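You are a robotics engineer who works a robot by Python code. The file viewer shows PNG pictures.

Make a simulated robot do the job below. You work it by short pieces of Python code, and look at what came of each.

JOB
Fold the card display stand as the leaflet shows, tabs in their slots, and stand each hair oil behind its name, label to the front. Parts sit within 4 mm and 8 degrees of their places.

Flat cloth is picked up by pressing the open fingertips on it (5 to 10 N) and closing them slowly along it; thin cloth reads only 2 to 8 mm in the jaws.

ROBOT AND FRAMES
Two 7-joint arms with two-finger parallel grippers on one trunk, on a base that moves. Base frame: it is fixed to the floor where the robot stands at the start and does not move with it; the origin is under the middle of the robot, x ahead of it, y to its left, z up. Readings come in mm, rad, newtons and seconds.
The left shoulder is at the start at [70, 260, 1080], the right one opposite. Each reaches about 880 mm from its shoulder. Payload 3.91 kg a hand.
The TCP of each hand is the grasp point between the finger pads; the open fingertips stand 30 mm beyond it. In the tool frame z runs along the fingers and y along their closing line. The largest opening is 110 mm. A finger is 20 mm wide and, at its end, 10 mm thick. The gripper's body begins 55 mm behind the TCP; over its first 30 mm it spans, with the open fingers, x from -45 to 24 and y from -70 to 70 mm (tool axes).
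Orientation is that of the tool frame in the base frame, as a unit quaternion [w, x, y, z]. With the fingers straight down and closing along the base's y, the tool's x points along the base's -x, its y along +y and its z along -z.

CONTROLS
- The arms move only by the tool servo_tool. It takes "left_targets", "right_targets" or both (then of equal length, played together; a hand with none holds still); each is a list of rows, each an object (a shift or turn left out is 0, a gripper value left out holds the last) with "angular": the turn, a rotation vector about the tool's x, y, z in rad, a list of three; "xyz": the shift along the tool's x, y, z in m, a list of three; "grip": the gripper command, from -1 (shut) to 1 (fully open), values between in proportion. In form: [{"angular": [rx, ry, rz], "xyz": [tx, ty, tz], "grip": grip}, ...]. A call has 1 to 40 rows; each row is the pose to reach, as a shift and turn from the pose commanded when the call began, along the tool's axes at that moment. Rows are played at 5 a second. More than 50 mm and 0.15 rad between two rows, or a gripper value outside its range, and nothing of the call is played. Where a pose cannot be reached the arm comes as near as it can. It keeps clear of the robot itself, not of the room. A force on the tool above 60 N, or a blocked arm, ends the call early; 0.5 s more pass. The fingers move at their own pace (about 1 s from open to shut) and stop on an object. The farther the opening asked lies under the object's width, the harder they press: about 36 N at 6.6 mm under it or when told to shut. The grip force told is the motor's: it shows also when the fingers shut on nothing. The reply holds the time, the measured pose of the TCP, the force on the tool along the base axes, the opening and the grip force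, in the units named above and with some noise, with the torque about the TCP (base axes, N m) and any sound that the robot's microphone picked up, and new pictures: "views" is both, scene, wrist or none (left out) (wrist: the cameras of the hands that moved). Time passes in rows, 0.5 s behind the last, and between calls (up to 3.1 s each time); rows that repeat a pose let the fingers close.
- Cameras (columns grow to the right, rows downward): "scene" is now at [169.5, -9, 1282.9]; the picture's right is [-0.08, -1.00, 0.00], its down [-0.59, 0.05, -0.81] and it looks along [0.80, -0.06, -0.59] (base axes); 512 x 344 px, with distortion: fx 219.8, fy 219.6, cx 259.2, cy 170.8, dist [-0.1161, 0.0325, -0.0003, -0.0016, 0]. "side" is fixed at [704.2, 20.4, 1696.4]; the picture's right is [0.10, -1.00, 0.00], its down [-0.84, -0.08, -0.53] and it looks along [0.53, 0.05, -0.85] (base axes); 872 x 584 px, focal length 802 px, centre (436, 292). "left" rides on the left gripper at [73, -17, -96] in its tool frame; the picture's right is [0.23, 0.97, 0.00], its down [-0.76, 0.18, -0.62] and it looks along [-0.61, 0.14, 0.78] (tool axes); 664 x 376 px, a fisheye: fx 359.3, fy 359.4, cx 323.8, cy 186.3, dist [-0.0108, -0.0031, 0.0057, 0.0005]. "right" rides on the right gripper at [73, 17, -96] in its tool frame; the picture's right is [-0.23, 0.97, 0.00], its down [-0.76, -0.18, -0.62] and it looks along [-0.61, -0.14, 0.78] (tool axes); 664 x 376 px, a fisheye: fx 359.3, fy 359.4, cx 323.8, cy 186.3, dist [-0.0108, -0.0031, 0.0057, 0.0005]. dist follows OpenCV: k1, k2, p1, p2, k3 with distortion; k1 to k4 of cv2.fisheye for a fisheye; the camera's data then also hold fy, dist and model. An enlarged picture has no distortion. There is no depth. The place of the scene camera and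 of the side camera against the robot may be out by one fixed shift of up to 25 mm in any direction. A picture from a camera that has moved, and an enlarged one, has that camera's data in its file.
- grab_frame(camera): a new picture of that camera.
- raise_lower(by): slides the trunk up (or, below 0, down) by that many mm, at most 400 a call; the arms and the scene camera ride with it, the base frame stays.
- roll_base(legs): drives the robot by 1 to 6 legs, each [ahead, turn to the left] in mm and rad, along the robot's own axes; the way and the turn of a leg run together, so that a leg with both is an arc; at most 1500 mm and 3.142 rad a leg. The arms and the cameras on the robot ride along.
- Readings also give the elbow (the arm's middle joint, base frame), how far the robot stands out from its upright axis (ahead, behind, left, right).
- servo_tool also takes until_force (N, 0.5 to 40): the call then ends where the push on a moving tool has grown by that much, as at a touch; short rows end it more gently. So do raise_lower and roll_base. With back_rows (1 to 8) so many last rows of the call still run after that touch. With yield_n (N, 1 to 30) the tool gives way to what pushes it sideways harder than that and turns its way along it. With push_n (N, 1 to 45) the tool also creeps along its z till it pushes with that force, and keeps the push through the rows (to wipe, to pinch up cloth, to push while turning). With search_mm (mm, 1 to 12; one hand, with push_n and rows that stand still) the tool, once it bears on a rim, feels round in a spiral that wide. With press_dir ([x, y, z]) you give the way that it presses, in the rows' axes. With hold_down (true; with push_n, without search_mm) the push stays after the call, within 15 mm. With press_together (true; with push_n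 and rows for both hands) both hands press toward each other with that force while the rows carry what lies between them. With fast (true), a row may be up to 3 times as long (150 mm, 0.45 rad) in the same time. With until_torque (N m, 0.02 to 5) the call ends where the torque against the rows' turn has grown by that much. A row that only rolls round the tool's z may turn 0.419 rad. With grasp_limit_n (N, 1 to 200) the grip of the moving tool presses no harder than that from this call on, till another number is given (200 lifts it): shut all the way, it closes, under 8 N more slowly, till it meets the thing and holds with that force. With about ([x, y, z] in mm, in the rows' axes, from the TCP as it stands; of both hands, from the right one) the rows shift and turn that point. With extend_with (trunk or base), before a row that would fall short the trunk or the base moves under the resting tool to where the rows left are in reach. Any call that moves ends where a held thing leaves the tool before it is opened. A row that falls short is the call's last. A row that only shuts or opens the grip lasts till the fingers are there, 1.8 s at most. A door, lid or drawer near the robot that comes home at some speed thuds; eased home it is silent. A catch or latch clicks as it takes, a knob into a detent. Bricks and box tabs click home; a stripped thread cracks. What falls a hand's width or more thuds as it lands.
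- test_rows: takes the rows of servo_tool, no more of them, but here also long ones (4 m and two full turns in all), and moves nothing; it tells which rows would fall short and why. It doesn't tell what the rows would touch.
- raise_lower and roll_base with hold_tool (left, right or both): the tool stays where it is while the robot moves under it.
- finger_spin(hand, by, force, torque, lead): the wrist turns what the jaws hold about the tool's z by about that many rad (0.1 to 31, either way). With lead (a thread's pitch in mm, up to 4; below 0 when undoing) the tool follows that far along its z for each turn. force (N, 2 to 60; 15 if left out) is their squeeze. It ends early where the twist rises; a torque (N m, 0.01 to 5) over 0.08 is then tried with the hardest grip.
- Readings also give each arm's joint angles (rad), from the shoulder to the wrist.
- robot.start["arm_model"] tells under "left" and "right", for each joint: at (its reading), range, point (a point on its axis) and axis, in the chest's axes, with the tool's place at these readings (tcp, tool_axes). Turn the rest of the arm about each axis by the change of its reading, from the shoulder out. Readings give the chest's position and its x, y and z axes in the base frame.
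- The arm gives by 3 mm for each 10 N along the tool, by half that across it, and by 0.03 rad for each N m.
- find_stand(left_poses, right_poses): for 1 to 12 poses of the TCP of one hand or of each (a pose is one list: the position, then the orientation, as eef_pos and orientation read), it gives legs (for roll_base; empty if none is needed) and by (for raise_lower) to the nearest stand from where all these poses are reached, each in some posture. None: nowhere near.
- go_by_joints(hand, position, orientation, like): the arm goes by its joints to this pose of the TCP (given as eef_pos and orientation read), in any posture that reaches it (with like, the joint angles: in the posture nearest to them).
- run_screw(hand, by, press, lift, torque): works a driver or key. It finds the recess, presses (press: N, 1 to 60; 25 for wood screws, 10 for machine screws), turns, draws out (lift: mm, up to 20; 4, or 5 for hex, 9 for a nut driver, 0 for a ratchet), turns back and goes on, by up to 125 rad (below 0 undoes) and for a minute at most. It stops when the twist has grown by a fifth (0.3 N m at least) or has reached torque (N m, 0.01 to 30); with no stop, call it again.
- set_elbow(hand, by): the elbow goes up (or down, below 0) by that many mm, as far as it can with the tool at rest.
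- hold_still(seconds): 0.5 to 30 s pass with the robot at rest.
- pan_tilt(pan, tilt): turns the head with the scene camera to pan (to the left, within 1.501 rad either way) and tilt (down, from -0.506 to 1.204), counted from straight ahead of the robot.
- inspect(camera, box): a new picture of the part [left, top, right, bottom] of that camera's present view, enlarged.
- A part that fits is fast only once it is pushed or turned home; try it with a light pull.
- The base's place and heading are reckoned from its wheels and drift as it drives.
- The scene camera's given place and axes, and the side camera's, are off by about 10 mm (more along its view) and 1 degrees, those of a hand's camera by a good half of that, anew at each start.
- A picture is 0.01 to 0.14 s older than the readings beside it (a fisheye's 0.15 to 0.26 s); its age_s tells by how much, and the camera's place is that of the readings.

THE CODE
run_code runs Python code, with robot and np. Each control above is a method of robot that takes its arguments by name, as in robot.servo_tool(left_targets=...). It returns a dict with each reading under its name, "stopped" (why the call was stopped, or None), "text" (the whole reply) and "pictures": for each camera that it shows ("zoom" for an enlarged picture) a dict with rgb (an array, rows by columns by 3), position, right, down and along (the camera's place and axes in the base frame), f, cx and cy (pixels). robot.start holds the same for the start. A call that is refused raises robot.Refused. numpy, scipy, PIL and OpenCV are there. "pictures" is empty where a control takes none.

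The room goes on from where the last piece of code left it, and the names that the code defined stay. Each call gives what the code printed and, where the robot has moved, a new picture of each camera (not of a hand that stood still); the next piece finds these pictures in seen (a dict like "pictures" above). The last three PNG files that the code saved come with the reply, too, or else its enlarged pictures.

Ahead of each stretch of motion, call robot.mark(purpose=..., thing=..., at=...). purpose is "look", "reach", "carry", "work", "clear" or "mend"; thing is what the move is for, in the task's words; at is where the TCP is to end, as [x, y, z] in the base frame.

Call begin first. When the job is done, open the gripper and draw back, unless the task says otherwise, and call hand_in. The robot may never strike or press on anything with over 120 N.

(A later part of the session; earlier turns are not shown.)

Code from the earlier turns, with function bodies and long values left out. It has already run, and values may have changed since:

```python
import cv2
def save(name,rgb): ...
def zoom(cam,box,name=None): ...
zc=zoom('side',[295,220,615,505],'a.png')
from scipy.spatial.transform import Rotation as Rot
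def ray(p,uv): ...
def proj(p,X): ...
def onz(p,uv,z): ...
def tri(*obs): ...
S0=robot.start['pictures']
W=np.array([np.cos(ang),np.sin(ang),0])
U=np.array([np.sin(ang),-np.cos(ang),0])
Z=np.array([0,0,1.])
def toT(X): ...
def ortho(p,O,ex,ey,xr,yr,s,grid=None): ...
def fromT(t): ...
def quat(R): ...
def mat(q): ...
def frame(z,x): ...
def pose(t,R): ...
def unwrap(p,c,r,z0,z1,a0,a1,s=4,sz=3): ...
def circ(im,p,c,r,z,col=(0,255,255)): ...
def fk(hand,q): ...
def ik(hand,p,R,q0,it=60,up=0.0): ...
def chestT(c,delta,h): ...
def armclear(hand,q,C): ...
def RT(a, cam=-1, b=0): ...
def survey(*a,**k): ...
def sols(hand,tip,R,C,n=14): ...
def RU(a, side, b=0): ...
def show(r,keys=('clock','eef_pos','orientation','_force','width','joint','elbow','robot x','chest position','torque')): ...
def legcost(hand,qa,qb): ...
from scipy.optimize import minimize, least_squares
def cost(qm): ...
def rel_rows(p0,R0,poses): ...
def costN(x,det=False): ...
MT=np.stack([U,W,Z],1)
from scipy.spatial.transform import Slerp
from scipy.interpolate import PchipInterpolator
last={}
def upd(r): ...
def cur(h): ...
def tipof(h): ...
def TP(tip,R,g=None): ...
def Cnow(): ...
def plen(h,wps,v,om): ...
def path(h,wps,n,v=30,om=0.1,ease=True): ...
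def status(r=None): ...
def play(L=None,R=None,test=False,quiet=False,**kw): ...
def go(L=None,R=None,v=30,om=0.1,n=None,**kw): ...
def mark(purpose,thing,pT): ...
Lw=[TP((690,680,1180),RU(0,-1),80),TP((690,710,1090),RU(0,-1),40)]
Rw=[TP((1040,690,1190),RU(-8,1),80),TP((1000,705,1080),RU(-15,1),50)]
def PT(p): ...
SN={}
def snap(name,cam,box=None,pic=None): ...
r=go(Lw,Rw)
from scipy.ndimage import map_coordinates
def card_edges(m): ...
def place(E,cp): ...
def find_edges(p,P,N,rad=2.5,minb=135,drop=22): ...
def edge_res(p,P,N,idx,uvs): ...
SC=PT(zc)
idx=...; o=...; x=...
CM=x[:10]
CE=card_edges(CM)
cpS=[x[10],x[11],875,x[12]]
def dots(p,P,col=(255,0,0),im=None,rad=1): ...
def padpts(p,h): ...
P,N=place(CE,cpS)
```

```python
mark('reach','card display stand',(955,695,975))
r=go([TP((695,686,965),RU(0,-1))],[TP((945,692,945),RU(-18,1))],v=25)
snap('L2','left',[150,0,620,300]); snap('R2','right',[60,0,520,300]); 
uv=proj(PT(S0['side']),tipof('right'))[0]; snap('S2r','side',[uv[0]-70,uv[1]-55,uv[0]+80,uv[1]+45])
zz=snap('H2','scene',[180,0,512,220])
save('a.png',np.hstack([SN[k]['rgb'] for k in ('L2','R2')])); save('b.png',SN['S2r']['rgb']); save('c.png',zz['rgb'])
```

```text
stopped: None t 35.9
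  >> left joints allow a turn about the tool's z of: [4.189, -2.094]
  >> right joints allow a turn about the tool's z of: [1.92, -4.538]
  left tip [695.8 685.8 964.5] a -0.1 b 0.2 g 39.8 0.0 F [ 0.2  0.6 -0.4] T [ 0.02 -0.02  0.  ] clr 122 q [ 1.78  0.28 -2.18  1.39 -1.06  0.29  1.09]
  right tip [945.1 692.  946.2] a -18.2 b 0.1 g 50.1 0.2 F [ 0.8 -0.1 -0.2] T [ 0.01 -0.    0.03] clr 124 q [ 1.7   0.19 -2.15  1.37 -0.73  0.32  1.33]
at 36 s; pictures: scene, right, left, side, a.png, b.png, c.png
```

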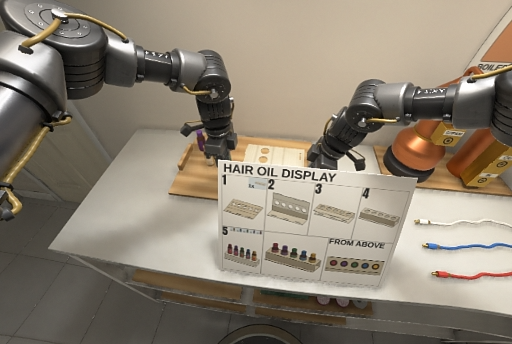

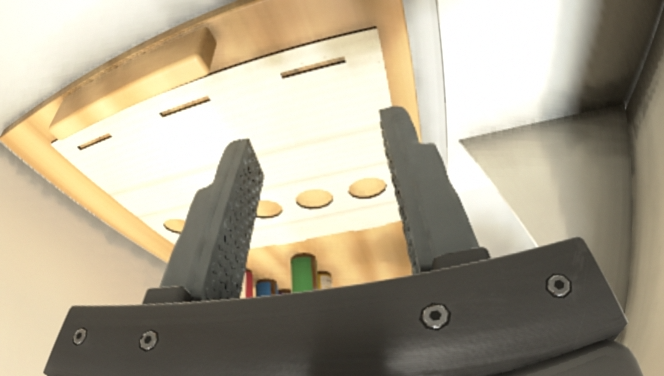

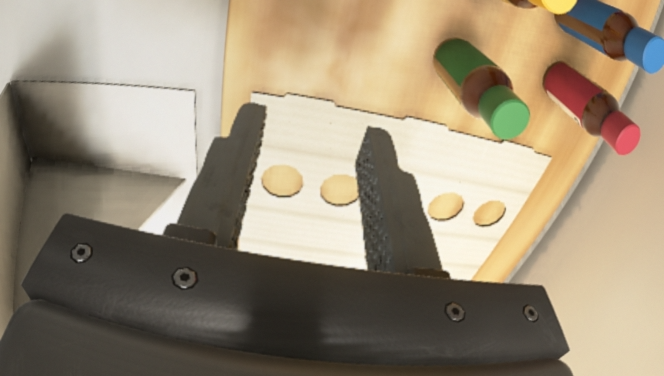

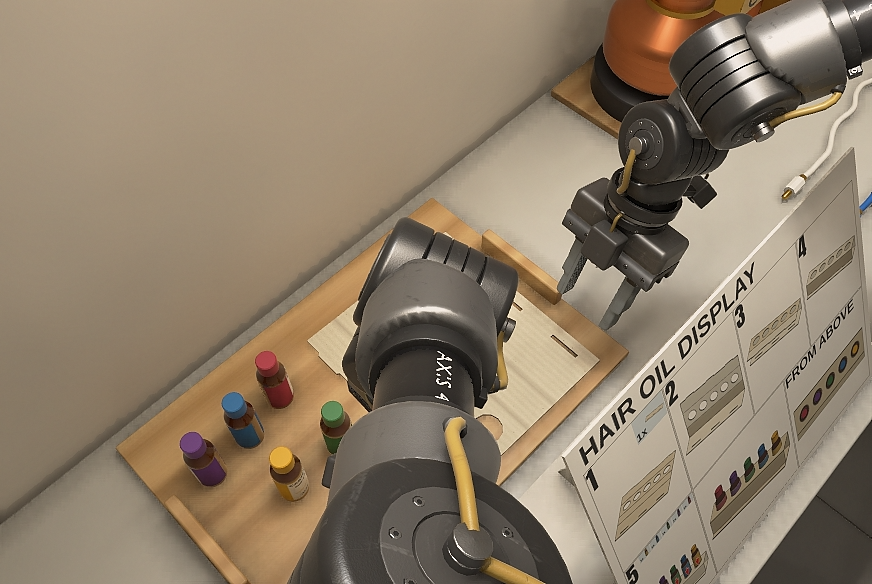

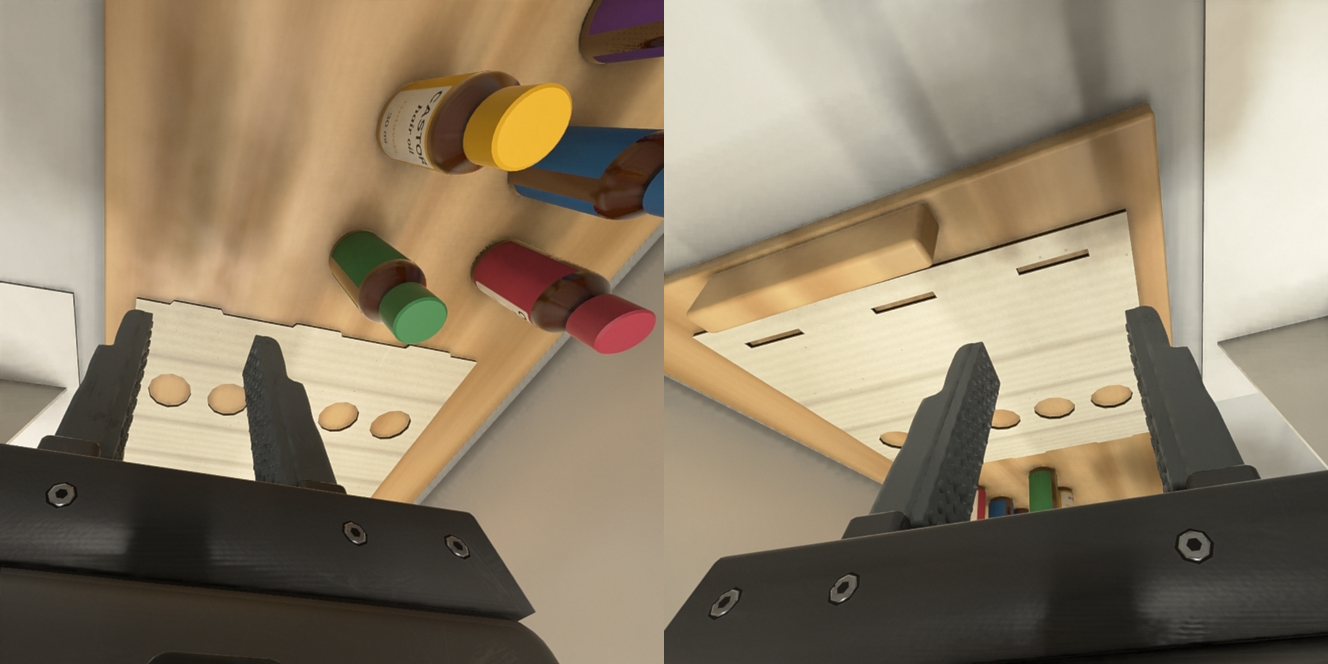

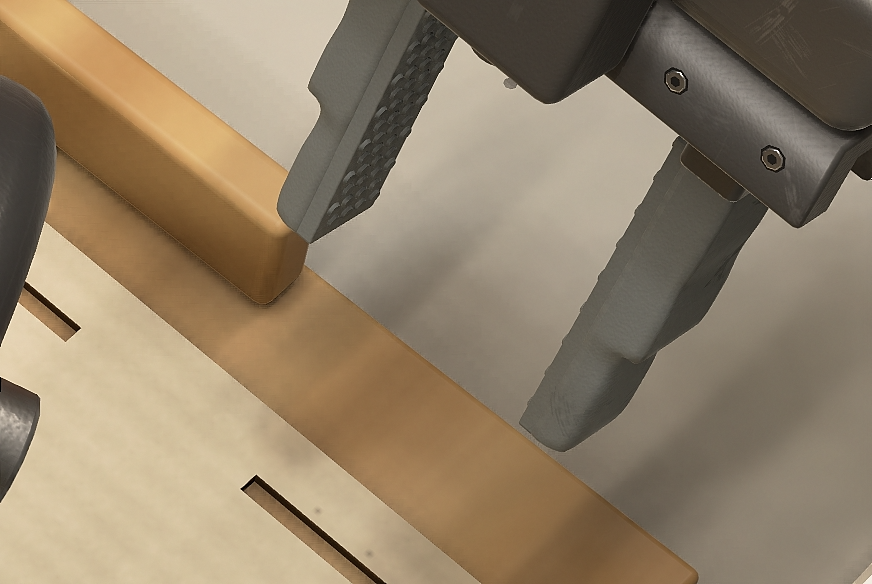

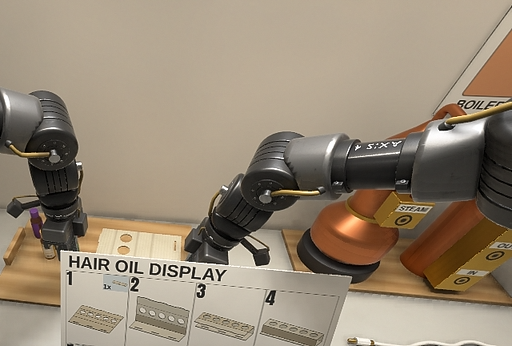

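```python
SN['SC']=dict(SC,cam='side')
CAL={'left':np.zeros(6),'right':np.zeros(6),'side':np.zeros(6),'scene':np.zeros(6)}
def corr(p,c=None,extra=None):
    c=CAL[p['cam']] if c is None else c
    if extra is not None: c=c+extra
    q=dict(p); A=np.stack([p['right'],p['down'],p['along']],1)
    Rt=p['hands'][p['cam']][0][1] if p['cam'] in ('left','right') else np.eye(3)
    q['position']=p['position']+Rt@c[:3]
    A=cv2.Rodrigues(Rt@c[3:]/1000.)[0]@A
    q['right'],q['down'],q['along']=A.T
    return q
cor={'A':(CM[1],CM[2]),'B':(CM[1],-CM[2]),'C':(CM[0],-CM[2]),'D':(CM[0],CM[2])}
cobs=[('L0','C',(103,324)),('L0','D',(334,381)),('L0','B',(33,511)),('L1','C',(107,188)),('L1','D',(549,281)),('L2','C',(136,299)),('L2','D',(476,362)),('R0','A',(212,208)),('R1','A',(76,313)),('R1','B',(550,177)),('R2','A',(29,336)),('R2','B',(462,212)),('SC','A',(417,25)),('SC','B',(733,288)),('SC','C',(448,560)),('SC','D',(133,246))]
pobs=[('L1','left',1,-1,(143,312)),('L1','left',1,1,(322,352)),('L1','left',-1,1,(301,420)),('R1','right',1,-1,(301,432)),('R1','right',-1,-1,(332,497)),('R1','right',1,1,(546,378)),('L0','left',1,1,(147,463)),('L0','left',-1,1,(121,511)),('R0','right',1,-1,(373,232)),('R0','right',-1,-1,(414,300)),
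('S1r','right',-1,-1,(213,355)),('S1r','right',1,-1,(273,321)),('S1r','right',-1,1,(424,514)),('S2r','right',-1,-1,(308,243)),('S2r','right',1,-1,(370,208)),('S2r','right',-1,1,(519,427)),('S0l','left',1,1,(398,474))]
views=['L0','L1','L2','R0','R1','R2']
def unpack(x):
    cal={'left':x[0:6],'right':x[6:12],'side':x[12:18]}
    ex={k:x[26+6*i:32+6*i] for i,k in enumerate(views)}
    return cal,x[18:23],x[23:26],ex
EO={}
def resid(x):
    cal,cp,pd,ex=unpack(x); pics={k:corr(p,cal[p['cam']],ex.get(k)) for k,p in SN.items() if k in views+['SC','S1r','S2r','S0l']}; out=[]
    for k,c,uv in cobs: out+=list((proj(pics[k],place(np.array([[*cor[c],0,0]]),cp)[0])[0]-uv)/2)
    for k,h,sx,sy,uv in pobs:
        (t,R),g=SN[k]['hands'][h]
        out+=list((proj(corr(SN[k],cal[SN[k]['cam']]),t+R@np.array([sx*(10+pd[0]),sy*(g/2+pd[1]),30+pd[2]]))[0]-uv)/(1.0 if k[0]!='S' else 3))
    P,N=place(CE,cp)
    for k,(idx,uvs) in EO.items(): out+=list(edge_res(pics[k],P,N,idx,uvs)/0.7)
    out+=list(x[0:3]/5)+list(x[3:6]/10)+list(x[6:9]/5)+list(x[9:12]/10)+list(x[12:15]/20)+list(x[15:18]/20)+list((pd-[0,.5,0])/0.5)
    for e in ex.values(): out+=list(e[:3]/0.4)+list(e[3:]/1.5)
    return np.array(out)
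xb=np.zeros(26+36); xb[18:23]=[787,772,875,0.006,1]
o=least_squares(resid,xb,x_scale='jac'); xb=o.x; print(xb[:26])
for it in range(3):
    cal,cp,pd,ex=unpack(xb); P,N=place(CE,cp)
    for k in views+['SC']: EO[k]=find_edges(corr(SN[k],cal[SN[k]['cam']],ex.get(k)),P,N,rad=3.5)
    o=least_squares(resid,xb,x_scale='jac',loss='soft_l1'); xb=o.x
cal,cp,pd,ex=unpack(xb); print(cal,cp,pd,ex,[len(v[0]) for v in EO.values()],np.median(np.abs(o.fun)))
print(np.round(o.fun[:66],1)); print(np.sqrt(np.diag(np.linalg.inv(o.jac.T@o.jac)))[:26])
CAL.update({k:v.copy() for k,v in cal.items()}); CP=cp.copy()
```

```text
[  1.981   4.08   -2.463  -3.372   1.802   0.964  -2.051   3.623   7.284   4.448  10.697   7.291   8.635  -8.252  -9.778   2.188   2.326  29.169 790.157
 775.027 873.057   0.032   0.983  -0.645   0.753   0.013]
{'left': array([ 3.705,  4.045, -4.616, -0.003, -1.979, -1.104]), 'right': array([ 0.275,  3.091,  4.604, -1.451,  7.529,  4.453]), 'side': array([ 7.266, -6.149, -8.779, -0.91 ,  1.456, 27.734])} [790.002 774.631 873.733   0.033   0.99 ] [-0.363  1.205 -0.015] {'L0': array([-0.038,  0.23 ,  0.183,  0.602,  0.201, -0.386]), 'L1': array([ 0.304,  0.1  ,  0.088, -0.18 ,  0.581, -0.75 ]), 'L2': array([-0.014, -0.039, -0.768, -0.953, -0.665,  0.424]), 'R0': array([ 1.397, -0.305, -0.02 ,  3.942,  2.323,  2.155]), 'R1': array([ 0.198, -0.448,  0.178,  0.442,  0.358, -0.357]), 'R2': array([-0.458, -0.084, -1.507, -0.103, -2.089, -0.317])} [126, 114, 79, 116, 113, 107, 149] 0.15865677070550824
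[-0.5  0.3 -0.2  1.4 -1.  -0.8  0.1 -0.2  0.1 -0.6 -0.2 -0.5  0.6 -0.1 -0.6  0.8 -0.9  0.4  0.3 -0.9 -0.8  0.3 -0.1 -0.5 -0.2 -0.6  0.  -0.6 -0.3  0.9 -0.4
  0.4  0.   0.7  1.4 -0.9 -1.  -2.8 -0.8 -0.6 -1.5  5.3  0.4  0.5 -1.   1.6 -0.1  0.7  6.1 -1.2  5.1 -0.2 -0.2 -0.6 -0.5 -0.4  0.2 -0.  -1.3 -0.6 -1.  -1.6
 -1.6 -1.1  0.8  0. ]
[0.403 0.308 0.786 1.537 1.525 1.585 0.378 0.319 0.768 1.601 1.59  1.66  0.843 0.772 1.441 1.094 1.069 1.255 0.352 0.339 0.707 0.001 0.001 0.144 0.142 0.491]
at 36 s; pictures: none, as the robot has not moved
```

```python
K={'o':np.array([863.5,777.0,872.2]),'yaw':0.033}
def RK(): return Rot.from_euler('z',K['yaw']).as_matrix()
def KP(tip,a,side,g=None,b=0): return TP(K['o']+RK()@np.array(tip,float),RK()@RU(a,side,b),g)
def inK(p): return RK().T@(np.array(p)-K['o'])
def kstat():
    for h in ('left','right'):
        R=RK().T@cur(h)[1]; print(' K',h,np.round(inK(tipof(h)),2),'a %.1f'%np.degrees(np.arctan2(R[0,2],-R[2,2])),'y axis',R[:,1])
def line(h,d,n,hold=0,g=None):
    p,R=cur(h); return [(p+RK()@np.array(d,float)*min(i+1,n)/n,R,g) for i in range(n+hold)]
mark('reach','card display stand',KP((62.6,-86,4.9),-20,1)[0])
r=go([KP((-161,-85.4,4),0,-1)],[KP((62.6,-86,10),-20,1,44)],v=15); kstat()
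snap('L3','left',[200,40,480,220]); snap('R3','right',[190,40,470,220])
save('a.png',np.hstack([SN[k]['rgb'] for k in ('L3','R3')]))
```

```text
stopped: None t 38.0
  >> left joints allow a turn about the tool's z of: [4.189, -2.269]
  >> right joints allow a turn about the tool's z of: [2.443, -4.538]
  left tip [702.8 687.4 878.1] a -0.2 b -0.1 g 39.8 0.1 F [-0.5 -0.2  0.3] T [ 0.01 -0.01  0.  ] clr 109 q [ 1.58  0.23 -2.16  1.23 -1.02  0.2   1.04]
  right tip [928.2 693.3 878.5] a -19.8 b -0.6 g 43.9 0.1 F [-0.4 -1.2  0.5] T [ 0.01 -0.02  0.  ] clr 90 q [ 1.56  0.14 -2.17  1.23 -0.66  0.31  1.23]
 K left [-163.55  -84.24    5.9 ] a -0.2 y axis [ 0.004  1.    -0.001]
 K right [ 61.93 -85.82   6.28] a -19.8 y axis [ 0.003 -1.    -0.002]
at 38 s; pictures: scene, right, left, side, a.png
```

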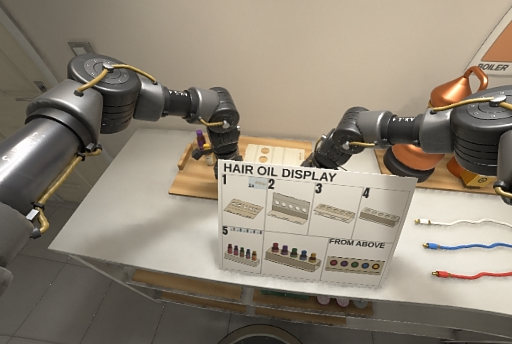

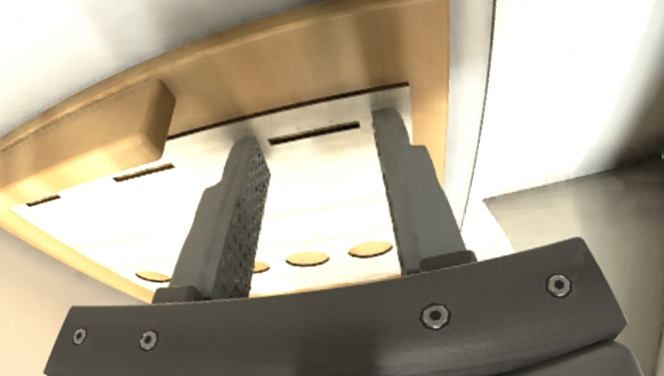

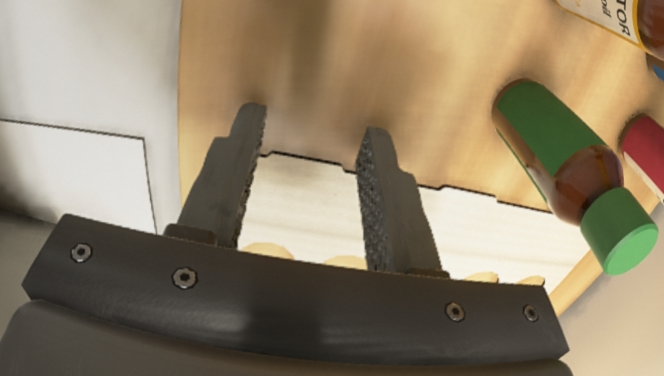

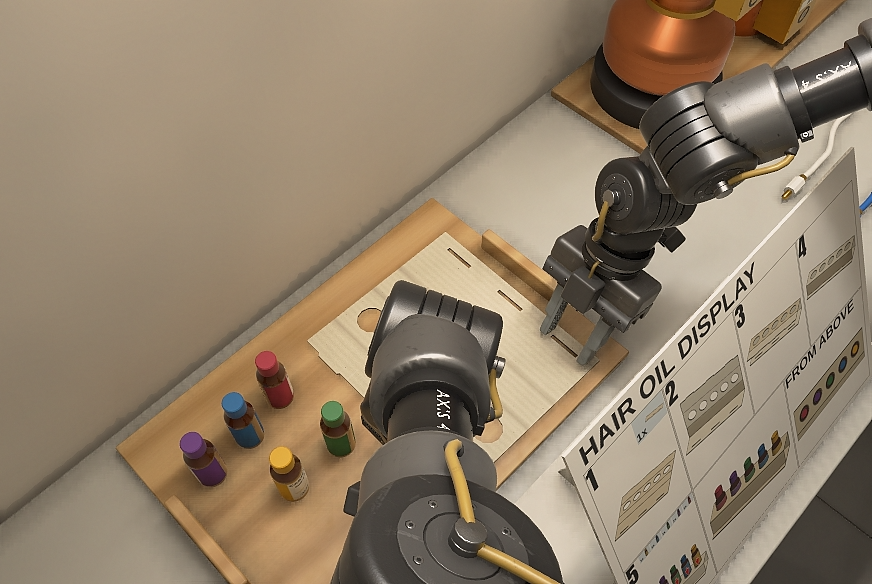

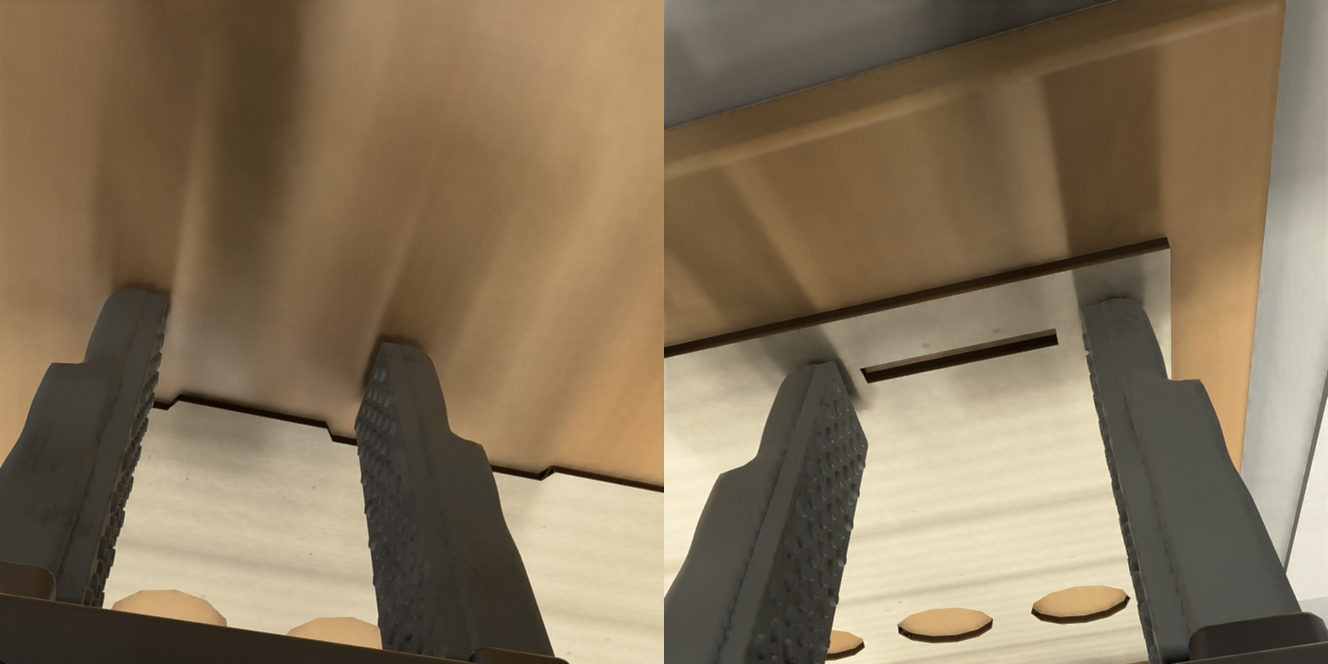

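```python
MOUNT={}
for h,sy in (('left',-1),('right',1)):
    c=np.array([73,17*sy,-96.]); al=-c/np.linalg.norm(c); rt=np.array([-17*sy,73,0.])/np.hypot(17,73); MOUNT[h]=(c,np.stack([rt,np.cross(al,rt),al],1))
print(MOUNT)
def hand_from(p):
    c,A=MOUNT[p['cam']]; R=Rot.from_matrix(np.stack([p['right'],p['down'],p['along']],1)@A.T).as_matrix()
    return p['position']-R@c,R
for k in ['L0','L1','L2','L3','R0','R1','R2','R3']:
    p=SN[k]; (t,R),g=p['hands'][p['cam']]
    print(k,R.T@(p['position']-t),R.T@p['along'],R.T@p['right'])
for h in ('left','right'):
    R=mat(robot.start[h+'_orientation']);print(h,R.T@(S0[h]['position']-robot.start[h+'_eef_pos']),R.T@S0[h]['along'],R.T@S0[h]['right'])
    for i in range(3):
        rr=robot.grab_frame(camera=h); print(list(rr.keys()),MT.T@rr['pictures'][h]['position'],rr['pictures'][h]['along'])
print(SN['L3']['position'],SN['R3']['position'])
```

```text
{'left': (array([ 73., -17., -96.]), array([[ 0.227, -0.768, -0.599],
       [ 0.974,  0.179,  0.14 ],
       [ 0.   , -0.615,  0.788]])), 'right': (array([ 73.,  17., -96.]), array([[-0.227, -0.768, -0.599],
       [ 0.974, -0.179, -0.14 ],
       [ 0.   , -0.615,  0.788]]))}
L0 [ 72.096 -17.947 -94.586] [-0.606  0.144  0.782] [ 0.229  0.973 -0.001]
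L1 [ 71.585 -17.181 -95.136] [-0.605  0.141  0.784] [0.228 0.974 0.   ]
L2 [ 74.735 -17.454 -95.563] [-0.607  0.14   0.782] [0.227 0.974 0.002]
L3 [ 71.486 -18.161 -95.207] [-0.607  0.14   0.782] [0.226 0.974 0.001]
R0 [ 71.958  15.206 -95.926] [-0.609 -0.142  0.78 ] [-0.228  0.974 -0.001]
R1 [ 71.586  16.407 -95.63 ] [-0.608 -0.141  0.781] [-0.228  0.974 -0.001]
R2 [ 72.736  17.073 -95.317] [-0.608 -0.142  0.782] [-0.228  0.974 -0.001]
R3 [ 71.542  17.624 -97.662] [-0.606 -0.143  0.783] [-0.227  0.974  0.003]
left [ 72.766 -17.146 -96.5  ] [-0.606  0.142  0.783] [ 0.228  0.974 -0.001]
['stopped', 'text', 'taken', 'pictures'] [ 632.353  667.371 1003.6  ] [ 0.557 -0.273 -0.784]
['stopped', 'text', 'taken', 'pictures'] [ 632.353  667.371 1003.6  ] [ 0.557 -0.273 -0.784]
['stopped', 'text', 'taken', 'pictures'] [ 632.353  667.371 1003.6  ] [ 0.557 -0.273 -0.784]
right [ 73.41   15.99  -95.215] [-0.607 -0.141  0.782] [-0.227  0.974 -0.   ]
['stopped', 'text', 'taken', 'pictures'] [1039.36   679.385  974.3  ] [-0.562  0.634 -0.531]
['stopped', 'text', 'taken', 'pictures'] [1039.36   679.385  974.3  ] [-0.562  0.634 -0.531]
['stopped', 'text', 'taken', 'pictures'] [1039.36   679.385  974.3  ] [-0.562  0.634 -0.531]
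[ 632.353  667.371 1003.6  ] [1039.36   679.385  974.3  ]
at 38 s; pictures: none, as the robot has not moved
```

```python
for h,sy in (('left',-1),('right',1)):
    c=np.array([73,17*sy,-96.]); al=np.array([-0.607,-0.1414*sy,0.782]); al/=np.linalg.norm(al); rt=np.array([-17*sy,73,0.])/np.hypot(17,73); MOUNT[h]=(c,np.stack([rt,np.cross(al,rt),al],1))
for k,p in SN.items():
    if p['cam'] in MOUNT: p['hands'][p['cam']]=(hand_from(p),p['hands'][p['cam']][1])
for a,b,h in [('S1r','R1','right'),('S2r','R2','right'),('S0l','L0','left')]: SN[a]['hands'][h]=SN[b]['hands'][h]
_snap=snap
def snap(name,cam,box=None,pic=None):
    q=_snap(name,cam,box,pic)
    if cam in MOUNT: q['hands'][cam]=(hand_from(q),last[cam+'_width'])
    return q
views=['L0','L1','L2','R0','R1','R2','L3','R3']; xb=np.r_[xb,np.zeros(12)]
for it in range(3):
    cal,cp,pd,ex=unpack(xb); P,N=place(CE,cp)
    for k in views+['SC']: EO[k]=find_edges(corr(SN[k],cal[SN[k]['cam']],ex.get(k)),P,N,rad=3.5,minb=110)
    o=least_squares(resid,xb,x_scale='jac',loss='soft_l1'); xb=o.x
cal,cp,pd,ex=unpack(xb); print(cal,cp,pd,[len(v[0]) for v in EO.values()],np.median(np.abs(o.fun)))
for k,v in ex.items(): print(k,v)
print(np.round(o.fun[:66],1))
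CAL.update({k:v.copy() for k,v in cal.items()}); CP=cp.copy()
```

```text
{'left': array([ 2.935,  3.476, -3.857, -0.071, -2.204, -3.982]), 'right': array([-0.771,  2.061,  4.216, -2.834,  6.556,  1.693]), 'side': array([  7.893,  -7.16 , -11.914,   0.34 ,   0.161,  30.661])} [789.682 774.166 874.734   0.036   0.986] [-0.296  1.266 -0.166] [126, 114, 79, 116, 113, 108, 149, 11, 36] 0.1637045701813312
L0 [-0.125  0.577  0.253  0.232  0.005 -0.334]
L1 [ 0.65  -0.005 -0.191 -0.225  0.326 -0.631]
L2 [ 0.106 -0.078 -1.656 -1.059 -0.409  0.421]
R0 [ 1.151 -0.542  0.09   5.061  4.741  2.479]
R1 [ 0.117 -0.393  0.805  0.433  1.454 -0.408]
R2 [-0.439  0.138 -1.268 -0.172 -1.113 -0.428]
L3 [ 0.179 -0.007  0.184  0.239  0.68  -0.287]
R3 [-0.01  -0.01   0.117 -0.792 -0.979 -0.527]
[-0.5  0.3 -0.2  1.4 -1.  -0.8 -0.  -0.2  0.2 -0.6 -0.2 -0.5  0.6 -0.1 -0.5  0.8 -0.8  0.5  0.3 -0.9 -0.8  0.3 -0.1 -0.5 -0.2 -0.6  0.1 -0.6 -0.3  0.9 -0.4
  0.4  0.4  1.2  1.9 -0.2 -0.8 -2.   0.2 -1.3 -0.7  4.9  1.2  0.6 -2.1  0.7 -1.3  0.1  0.6 -1.2 -0.2  0.3 -1.4 -1.  -1.4 -0.7 -0.7  0.  -1.   0.2 -0.5 -0.8
 -1.2  0.2  2.   0.3]
at 38 s; pictures: none, as the robot has not moved
```

```python
mark('work','card display stand',cur('right')[0]-[0,0,3])
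r=play(R=line('right',(0,0,-6),10),until_force=6); kstat()
mark('reach','card display stand',KP((-160,-85,-1),0,-1)[0])
r=play(L=line('left',(4,-1.5,-10),14),until_force=2); kstat()
```

```text
stopped: stopped in row 10 (right hand): the force on the tool changed by as much as was asked; the commanded pose now lies on the row's line, as far along as the tool got t 40.6
  >> right joints allow a turn about the tool's z of: [2.269, -4.363]
  >> stopped in row 10 (right hand): the force on the tool changed by as much as was asked; the commanded pose now lies on the row's line, as far along as the tool got
  left tip [704.9 688.2 878.7] a -0.2 b -0.1 g 39.8 0.1 F [-1.5  0.5  0.3] T [ 0.   -0.04  0.  ] clr 108 q [ 1.58  0.23 -2.16  1.23 -1.02  0.2   1.04]
  right tip [927.6 693.  879.1] a -19.8 b -0.6 g 43.9 0.0 F [0.1 0.3 0.3] T [-0.02 -0.03 -0.01] clr 89 q [ 1.56  0.14 -2.17  1.22 -0.66  0.31  1.23]
 K left [-161.48  -83.47    6.5 ] a -0.2 y axis [ 0.004  1.    -0.001]
 K right [ 61.32 -86.03   6.88] a -19.8 y axis [ 0.002 -1.    -0.002]
stopped: stopped in row 11 (left hand): the force on the tool changed by as much as was asked; the commanded pose now lies on the row's line, as far along as the tool got t 43.2
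  >> left joints allow a turn about the tool's z of: [4.189, -2.269]
  >> stopped in row 11 (left hand): the force on the tool changed by as much as was asked; the commanded pose now lies on the row's line, as far along as the tool got
  left tip [705.7 686.3 872.3] a -0.2 b -0.1 g 39.8 0.0 F [-0.7 -0.4  0.7] T [ 0.01 -0.02  0.  ] clr 104 q [ 1.57  0.22 -2.16  1.22 -1.01  0.19  1.04]
  right tip [927.6 693.1 879.1] a -19.8 b -0.6 g 43.9 0.0 F [-0.3  0.8  0.8] T [-0.01  0.03 -0.01] clr 89 q [ 1.56  0.14 -2.17  1.22 -0.66  0.31  1.23]
 K left [-160.69  -85.41    0.1 ] a -0.2 y axis [ 0.004  1.    -0.001]
 K right [ 61.27 -85.96   6.88] a -19.8 y axis [ 0.003 -1.    -0.002]
at 43 s; pictures: scene, left, side
```

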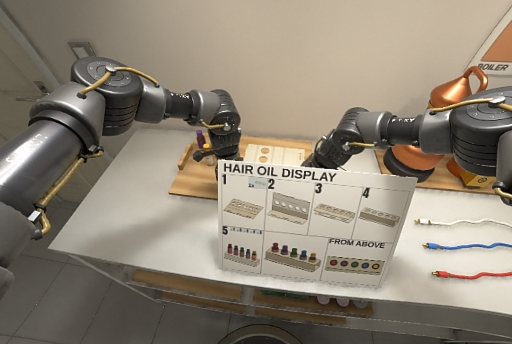

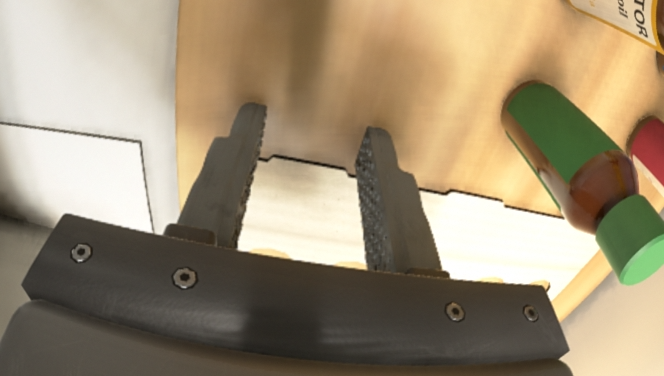

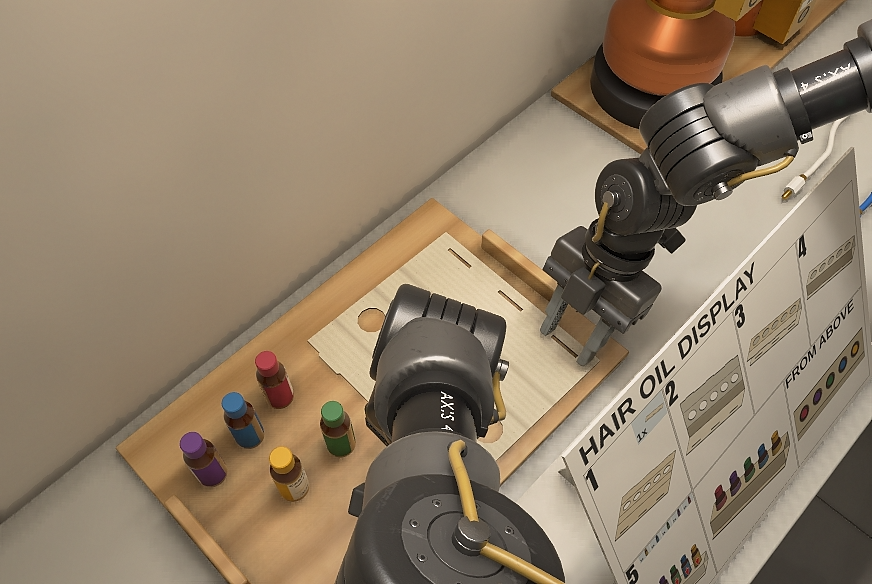

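```python
K['o']=np.array([863.0,776.8,873.6]);K['yaw']=0.036
mark('work','card display stand',cur('right')[0])
r=play(R=line('right',(0,0,-6),4,1),L=line('left',(4,0,0.4),5)); kstat()
mark('work','card display stand',KP((-154,-85,-1),0,-1)[0])
r=play(L=line('left',(2.5,0,0),4,2)); kstat()
snap('L4','left',[200,60,480,240]); save('a.png',SN['L4']['rgb'])
```

```text
stopped: None t 44.9
  >> left joints allow a turn about the tool's z of: [4.189, -2.269]
  >> right joints allow a turn about the tool's z of: [2.443, -4.363]
  left tip [709.8 686.8 872.8] a -0.3 b 0.0 g 39.8 0.1 F [ 0.1  0.1 -0.7] T [ 0.01 -0.01 -0.01] clr 102 q [ 1.57  0.21 -2.16  1.21 -1.01  0.2   1.04]
  right tip [927.6 693.2 878.8] a -19.9 b -0.6 g 44.1 0.4 F [ 0.3 -0.5 10.1] T [-0.13 -0.03  0.02] clr 88 q [ 1.55  0.13 -2.17  1.21 -0.66  0.31  1.22]
 K left [-156.3   -84.44   -0.8 ] a -0.3 y axis [0.007 1.    0.001]
 K right [ 61.55 -85.92   5.19] a -19.9 y axis [-0.    -1.    -0.002]
stopped: None t 46.2
  >> left joints allow a turn about the tool's z of: [4.189, -2.269]
  left tip [712.8 686.6 873.8] a -0.3 b 0.0 g 39.8 0.0 F [-0.4  0.8  0.5] T [ 0.04  0.   -0.01] clr 101 q [ 1.57  0.21 -2.16  1.21 -1.02  0.2   1.05]
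  right tip [927.6 693.2 878.8] a -19.9 b -0.6 g 44.1 0.5 F [ 0.7 -1.  10.3] T [-0.09 -0.01 -0.03] clr 88 q [ 1.55  0.13 -2.17  1.21 -0.66  0.31  1.22]
 K left [-153.35  -84.77    0.2 ] a -0.3 y axis [0.007 1.    0.001]
 K right [ 61.55 -85.92   5.19] a -19.9 y axis [-0.    -1.    -0.002]
at 46 s; pictures: scene, left, side, a.png
```

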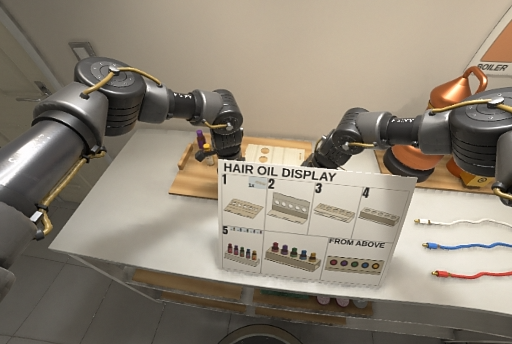

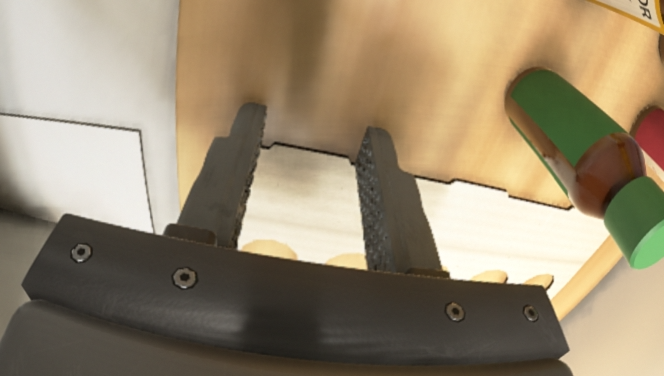

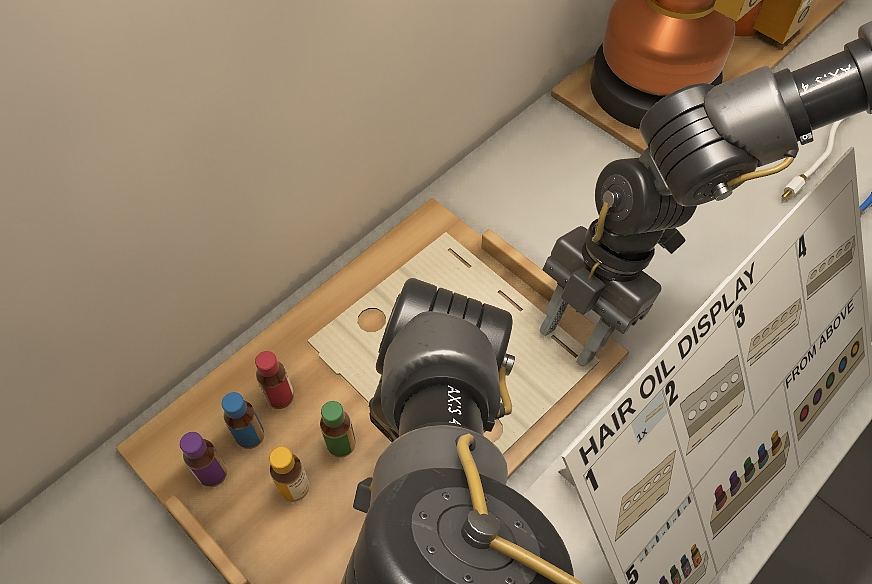

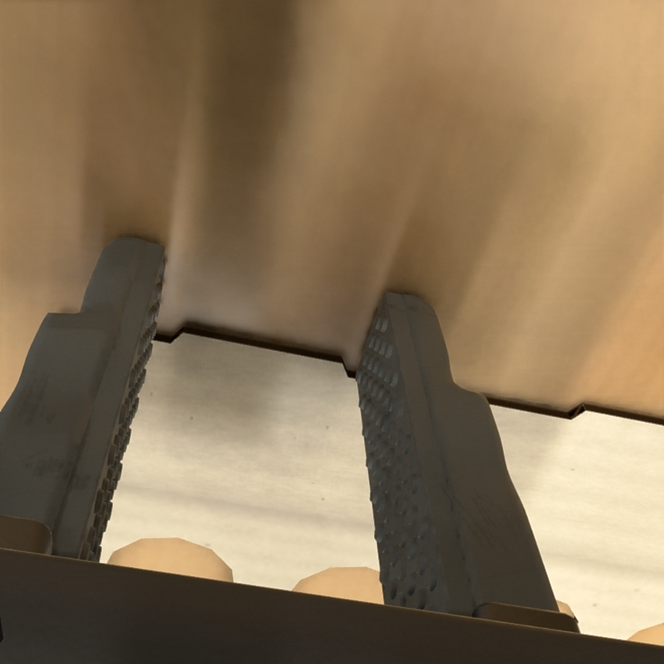

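```python
p,R=cur('left')
rows=[(p+RK()@np.array(d),R,None) for d in [(0,0,-1),(0.4,0,-1.6),(1.2,0,-1.6),(2.2,0,-1.6),(2.2,0,-1.6),(2.2,0,-1.6)]]
r=play(L=rows); kstat()
snap('L4','left',[200,60,480,240]); snap('R4','right',[120,150,440,330]); save('a.png',np.hstack([SN['L4']['rgb'],SN['R4']['rgb']]))
```

```text
stopped: None t 47.5
  >> left joints allow a turn about the tool's z of: [4.189, -2.269]
  left tip [712.5 687.3 872.8] a -0.4 b -0.0 g 39.8 0.1 F [-4.1  1.1  1.6] T [-0.03  0.08 -0.03] clr 100 q [ 1.57  0.2  -2.16  1.2  -1.02  0.2   1.05]
  right tip [927.6 693.2 878.8] a -19.8 b -0.6 g 44.1 0.1 F [ 1.9 -1.  11.3] T [-0.09 -0.04  0.04] clr 88 q [ 1.55  0.13 -2.17  1.21 -0.66  0.31  1.22]
 K left [-153.61  -84.05   -0.8 ] a -0.4 y axis [ 0.006  1.    -0.   ]
 K right [ 61.6  -85.9    5.18] a -19.8 y axis [-0.    -1.    -0.002]
at 48 s; pictures: scene, side, a.png
```

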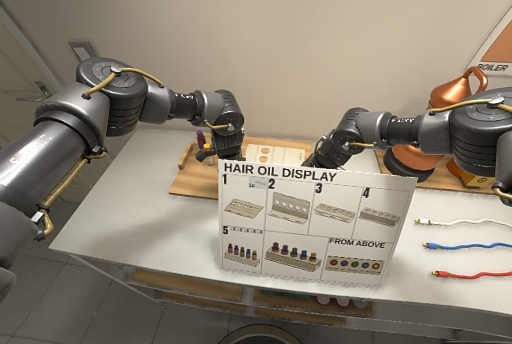

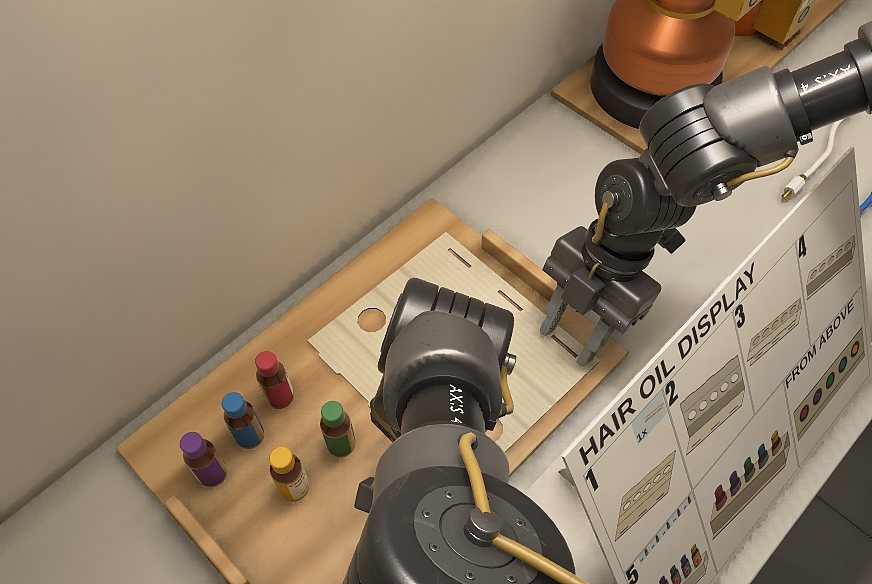

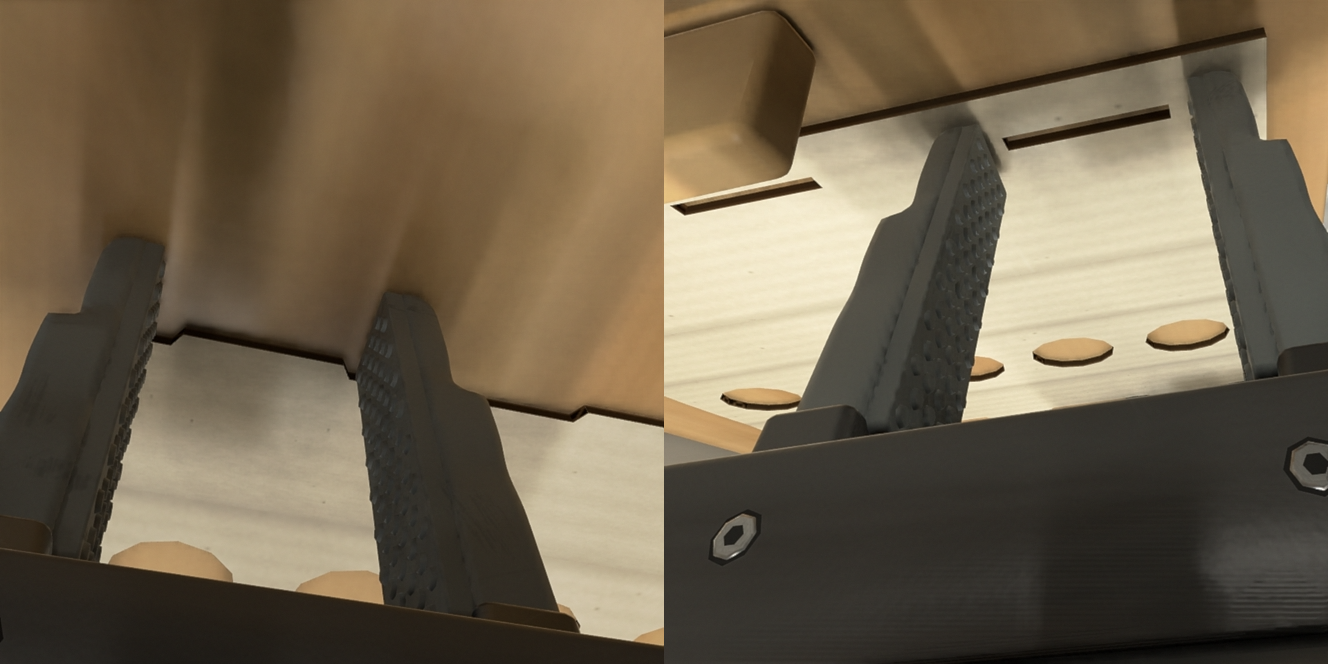

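```python
def Lc(x,z,a,y=-84.3,g=None):
    # left hand with the leading edge of its fingertips at (x,z)
    ar=np.radians(a); return KP((x-9.5*np.cos(ar),y,z-9.5*np.sin(ar)),a,-1,g)
def arcL(th,rad,a,off=-0.8,y=-84.3,g=None):
    t=np.radians(th); return Lc(-rad*np.cos(t)+off*np.sin(t),rad*np.sin(t)+off*np.cos(t),a,y,g)
rows=[arcL(th,143.3,max(0,th-2)*0.9) for th in (0.3,1,2,3.5,5,7,9,11,13,15)]
mark('work','card display stand',rows[-1][0])
r=play(L=rows); kstat()
```

```text
stopped: None t 50.2
  >> left joints allow a turn about the tool's z of: [4.189, -2.269]
  left tip [719.1 685.7 907.2] a 11.8 b 0.3 g 40.1 0.1 F [-0.2 -0.5  0.2] T [-0.01  0.    0.02] clr 126 q [ 1.6   0.36 -2.06  1.32 -0.94  0.25  1.01]
  right tip [929.  692.2 878.4] a -19.8 b -0.6 g 44.1 0.3 F [ 2.1 -0.2 10.1] T [-0.07 -0.04  0.01] clr 88 q [ 1.55  0.13 -2.17  1.21 -0.66  0.31  1.22]
 K left [-147.11  -85.91   33.64] a 11.8 y axis [ 0.002  1.    -0.002]
 K right [ 62.91 -86.9    4.78] a -19.8 y axis [-0.    -1.    -0.002]
at 50 s; pictures: scene, left, side
```

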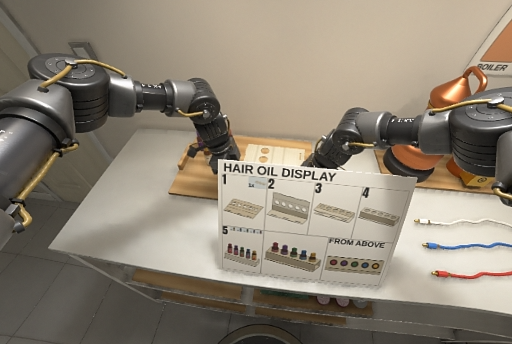

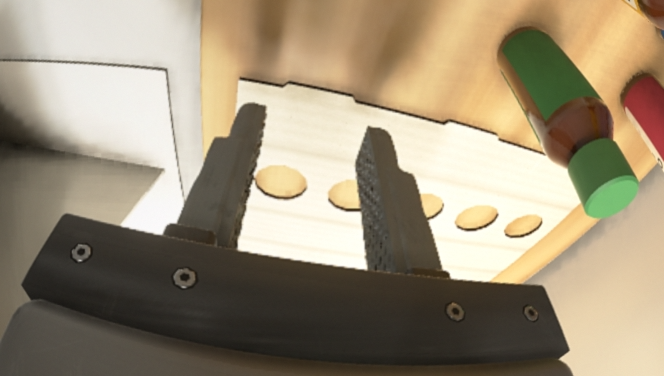

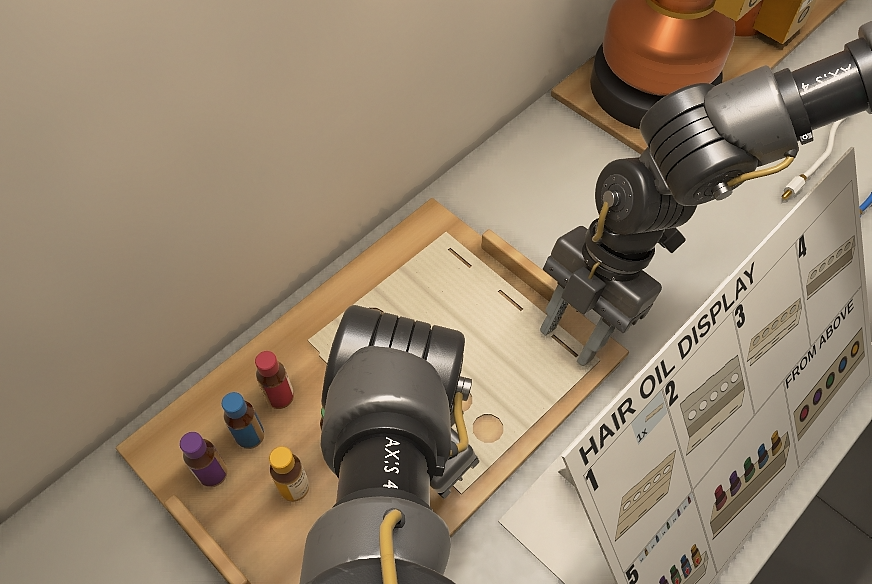

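```python
L1_,L2_,L3_=42.3,62.4,40.4   # hinge spacings; front wall to the tab roots
SCL=0.987; X1=74.3
def fold_pts(E,th,face=1.5):
    # E in flat card-model coordinates -> K frame points and in-plane normals for crease angles th (deg)
    x=(E[:,0]-X1)*SCL; y=E[:,1]*SCL; P=np.zeros((len(E),3));N=np.zeros((len(E),3));F=np.zeros((len(E),3))
    t=np.radians(np.r_[0,np.cumsum(th)]); b=[0,0,L1_,L1_+L2_]; o=np.zeros(2)
    seg=np.where(x>0,0,np.where(-x<L1_,1,np.where(-x<L1_+L2_,2,3)))
    for i in range(4):
        if i>=2: o=o+(b[i]-b[i-1])*np.array([-np.cos(t[i-1]),np.sin(t[i-1])])
        d=np.array([-np.cos(t[i]),np.sin(t[i])]); n=np.array([np.sin(t[i]),np.cos(t[i])]); m=seg==i
        q=o+(-x[m]-b[i])[:,None]*d+face*n
        P[m]=np.stack([q[:,0],y[m],q[:,1]],1); N[m]=np.stack([-E[m,2]*d[0],E[m,3],-E[m,2]*d[1]],1); F[m]=[n[0],0,n[1]]
    return P,N,F,seg
def KtoT(P): return K['o']+P@RK().T
p=snap('Sx','side',[295,220,615,505]); pc=corr(p)
c0=CP.copy()
for it in range(2):
    P,N=place(CE,c0); idx,uvs=find_edges(pc,P,N,rad=3.5)
    o=least_squares(lambda v:edge_res(pc,*place(CE,[v[0],v[1],CP[2],v[2],CP[4]]),idx,uvs),c0[[0,1,3]],loss='soft_l1',f_scale=0.3); c0[[0,1,3]]=o.x
print(c0-CP,len(idx),p['position']-SC['position'])
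save('a.png',dots(pc,P))
print(inK(hand_from(snap('x','right'))[0]+30*cur('right')[1][:,2]),inK(hand_from(snap('x','left'))[0]+30*cur('left')[1][:,2]))
```

```text
[ 0.734 -0.236  0.     0.001  0.   ] 80 [-0.086 -0.206  0.   ]
[ 61.777 -87.548   4.708] [-145.402  -85.518   31.66 ]
at 50 s; pictures: a.png
```

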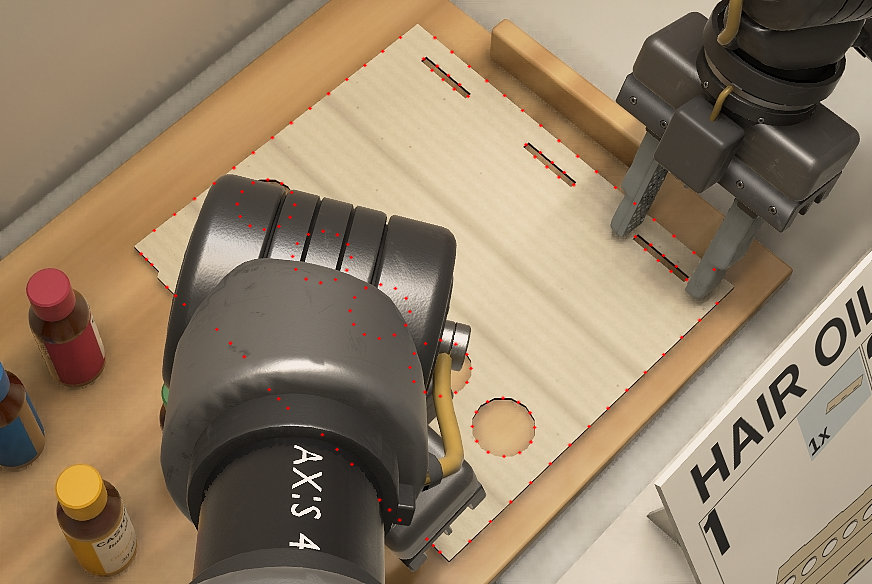

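```python
K['o']=K['o']+[0.7,-0.2,0]
mark('mend','card display stand',KP((-153,-85,-1),0,-1)[0])
r=go([KP((-157,-85,18),4,-1),KP((-158,-85,3),-1,-1)],v=12,om=0.08,quiet=True); kstat()
r=play(L=line('left',(0,0,-9),10),until_force=2); kstat()
r=play(L=line('left',(9,0,0),6,2),R=line('right',(-1,0,-4),4,4)); kstat()
```

```text
K left [-155.97  -84.28    3.91] a -1.1 y axis [0.    1.    0.002]
 K right [ 62.08 -86.66   4.78] a -19.8 y axis [-0.    -1.    -0.002]
stopped: stopped in row 6 (left hand): the force on the tool changed by as much as was asked; the commanded pose now lies on the row's line, as far along as the tool got t 53.0
  >> left joints allow a turn about the tool's z of: [4.189, -2.269]
  >> stopped in row 6 (left hand): the force on the tool changed by as much as was asked; the commanded pose now lies on the row's line, as far along as the tool got
  left tip [710.7 687.4 872.8] a -1.1 b -0.1 g 40.1 0.0 F [-0.3 -0.5  0.4] T [-0.02 -0.01  0.02] clr 101 q [ 1.56  0.2  -2.14  1.2  -1.04  0.18  1.04]
  right tip [928.4 693.1 878.1] a -19.8 b -0.6 g 44.1 0.4 F [-0.  -0.3  1.7] T [-0.02 -0.01  0.01] clr 89 q [ 1.55  0.13 -2.17  1.22 -0.67  0.31  1.22]
 K left [-156.15  -83.6    -0.79] a -1.1 y axis [ 0.  1. -0.]
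 K right [ 61.61 -85.75   4.48] a -19.8 y axis [-0.    -1.    -0.002]
stopped: None t 54.6
  >> left joints allow a turn about the tool's z of: [4.189, -2.269]
  >> right joints allow a turn about the tool's z of: [2.443, -4.363]
  left tip [714.4 686.  872.2] a -1.7 b 0.1 g 40.1 0.3 F [-9.4 -0.6  1. ] T [ 0.    0.24 -0.14] clr 100 q [ 1.56  0.19 -2.14  1.18 -1.05  0.18  1.05]
  right tip [930.4 693.5 878. ] a -19.6 b -0.5 g 44.1 0.1 F [5.  0.8 9.2] T [-0.08 -0.14  0.06] clr 90 q [ 1.55  0.13 -2.17  1.21 -0.67  0.31  1.22]
 K left [-152.48  -85.19   -1.39] a -1.7 y axis [0.001 1.    0.002]
 K right [ 63.67 -85.43   4.44] a -19.6 y axis [-0.001 -1.    -0.004]
at 55 s; pictures: scene, left, side
```

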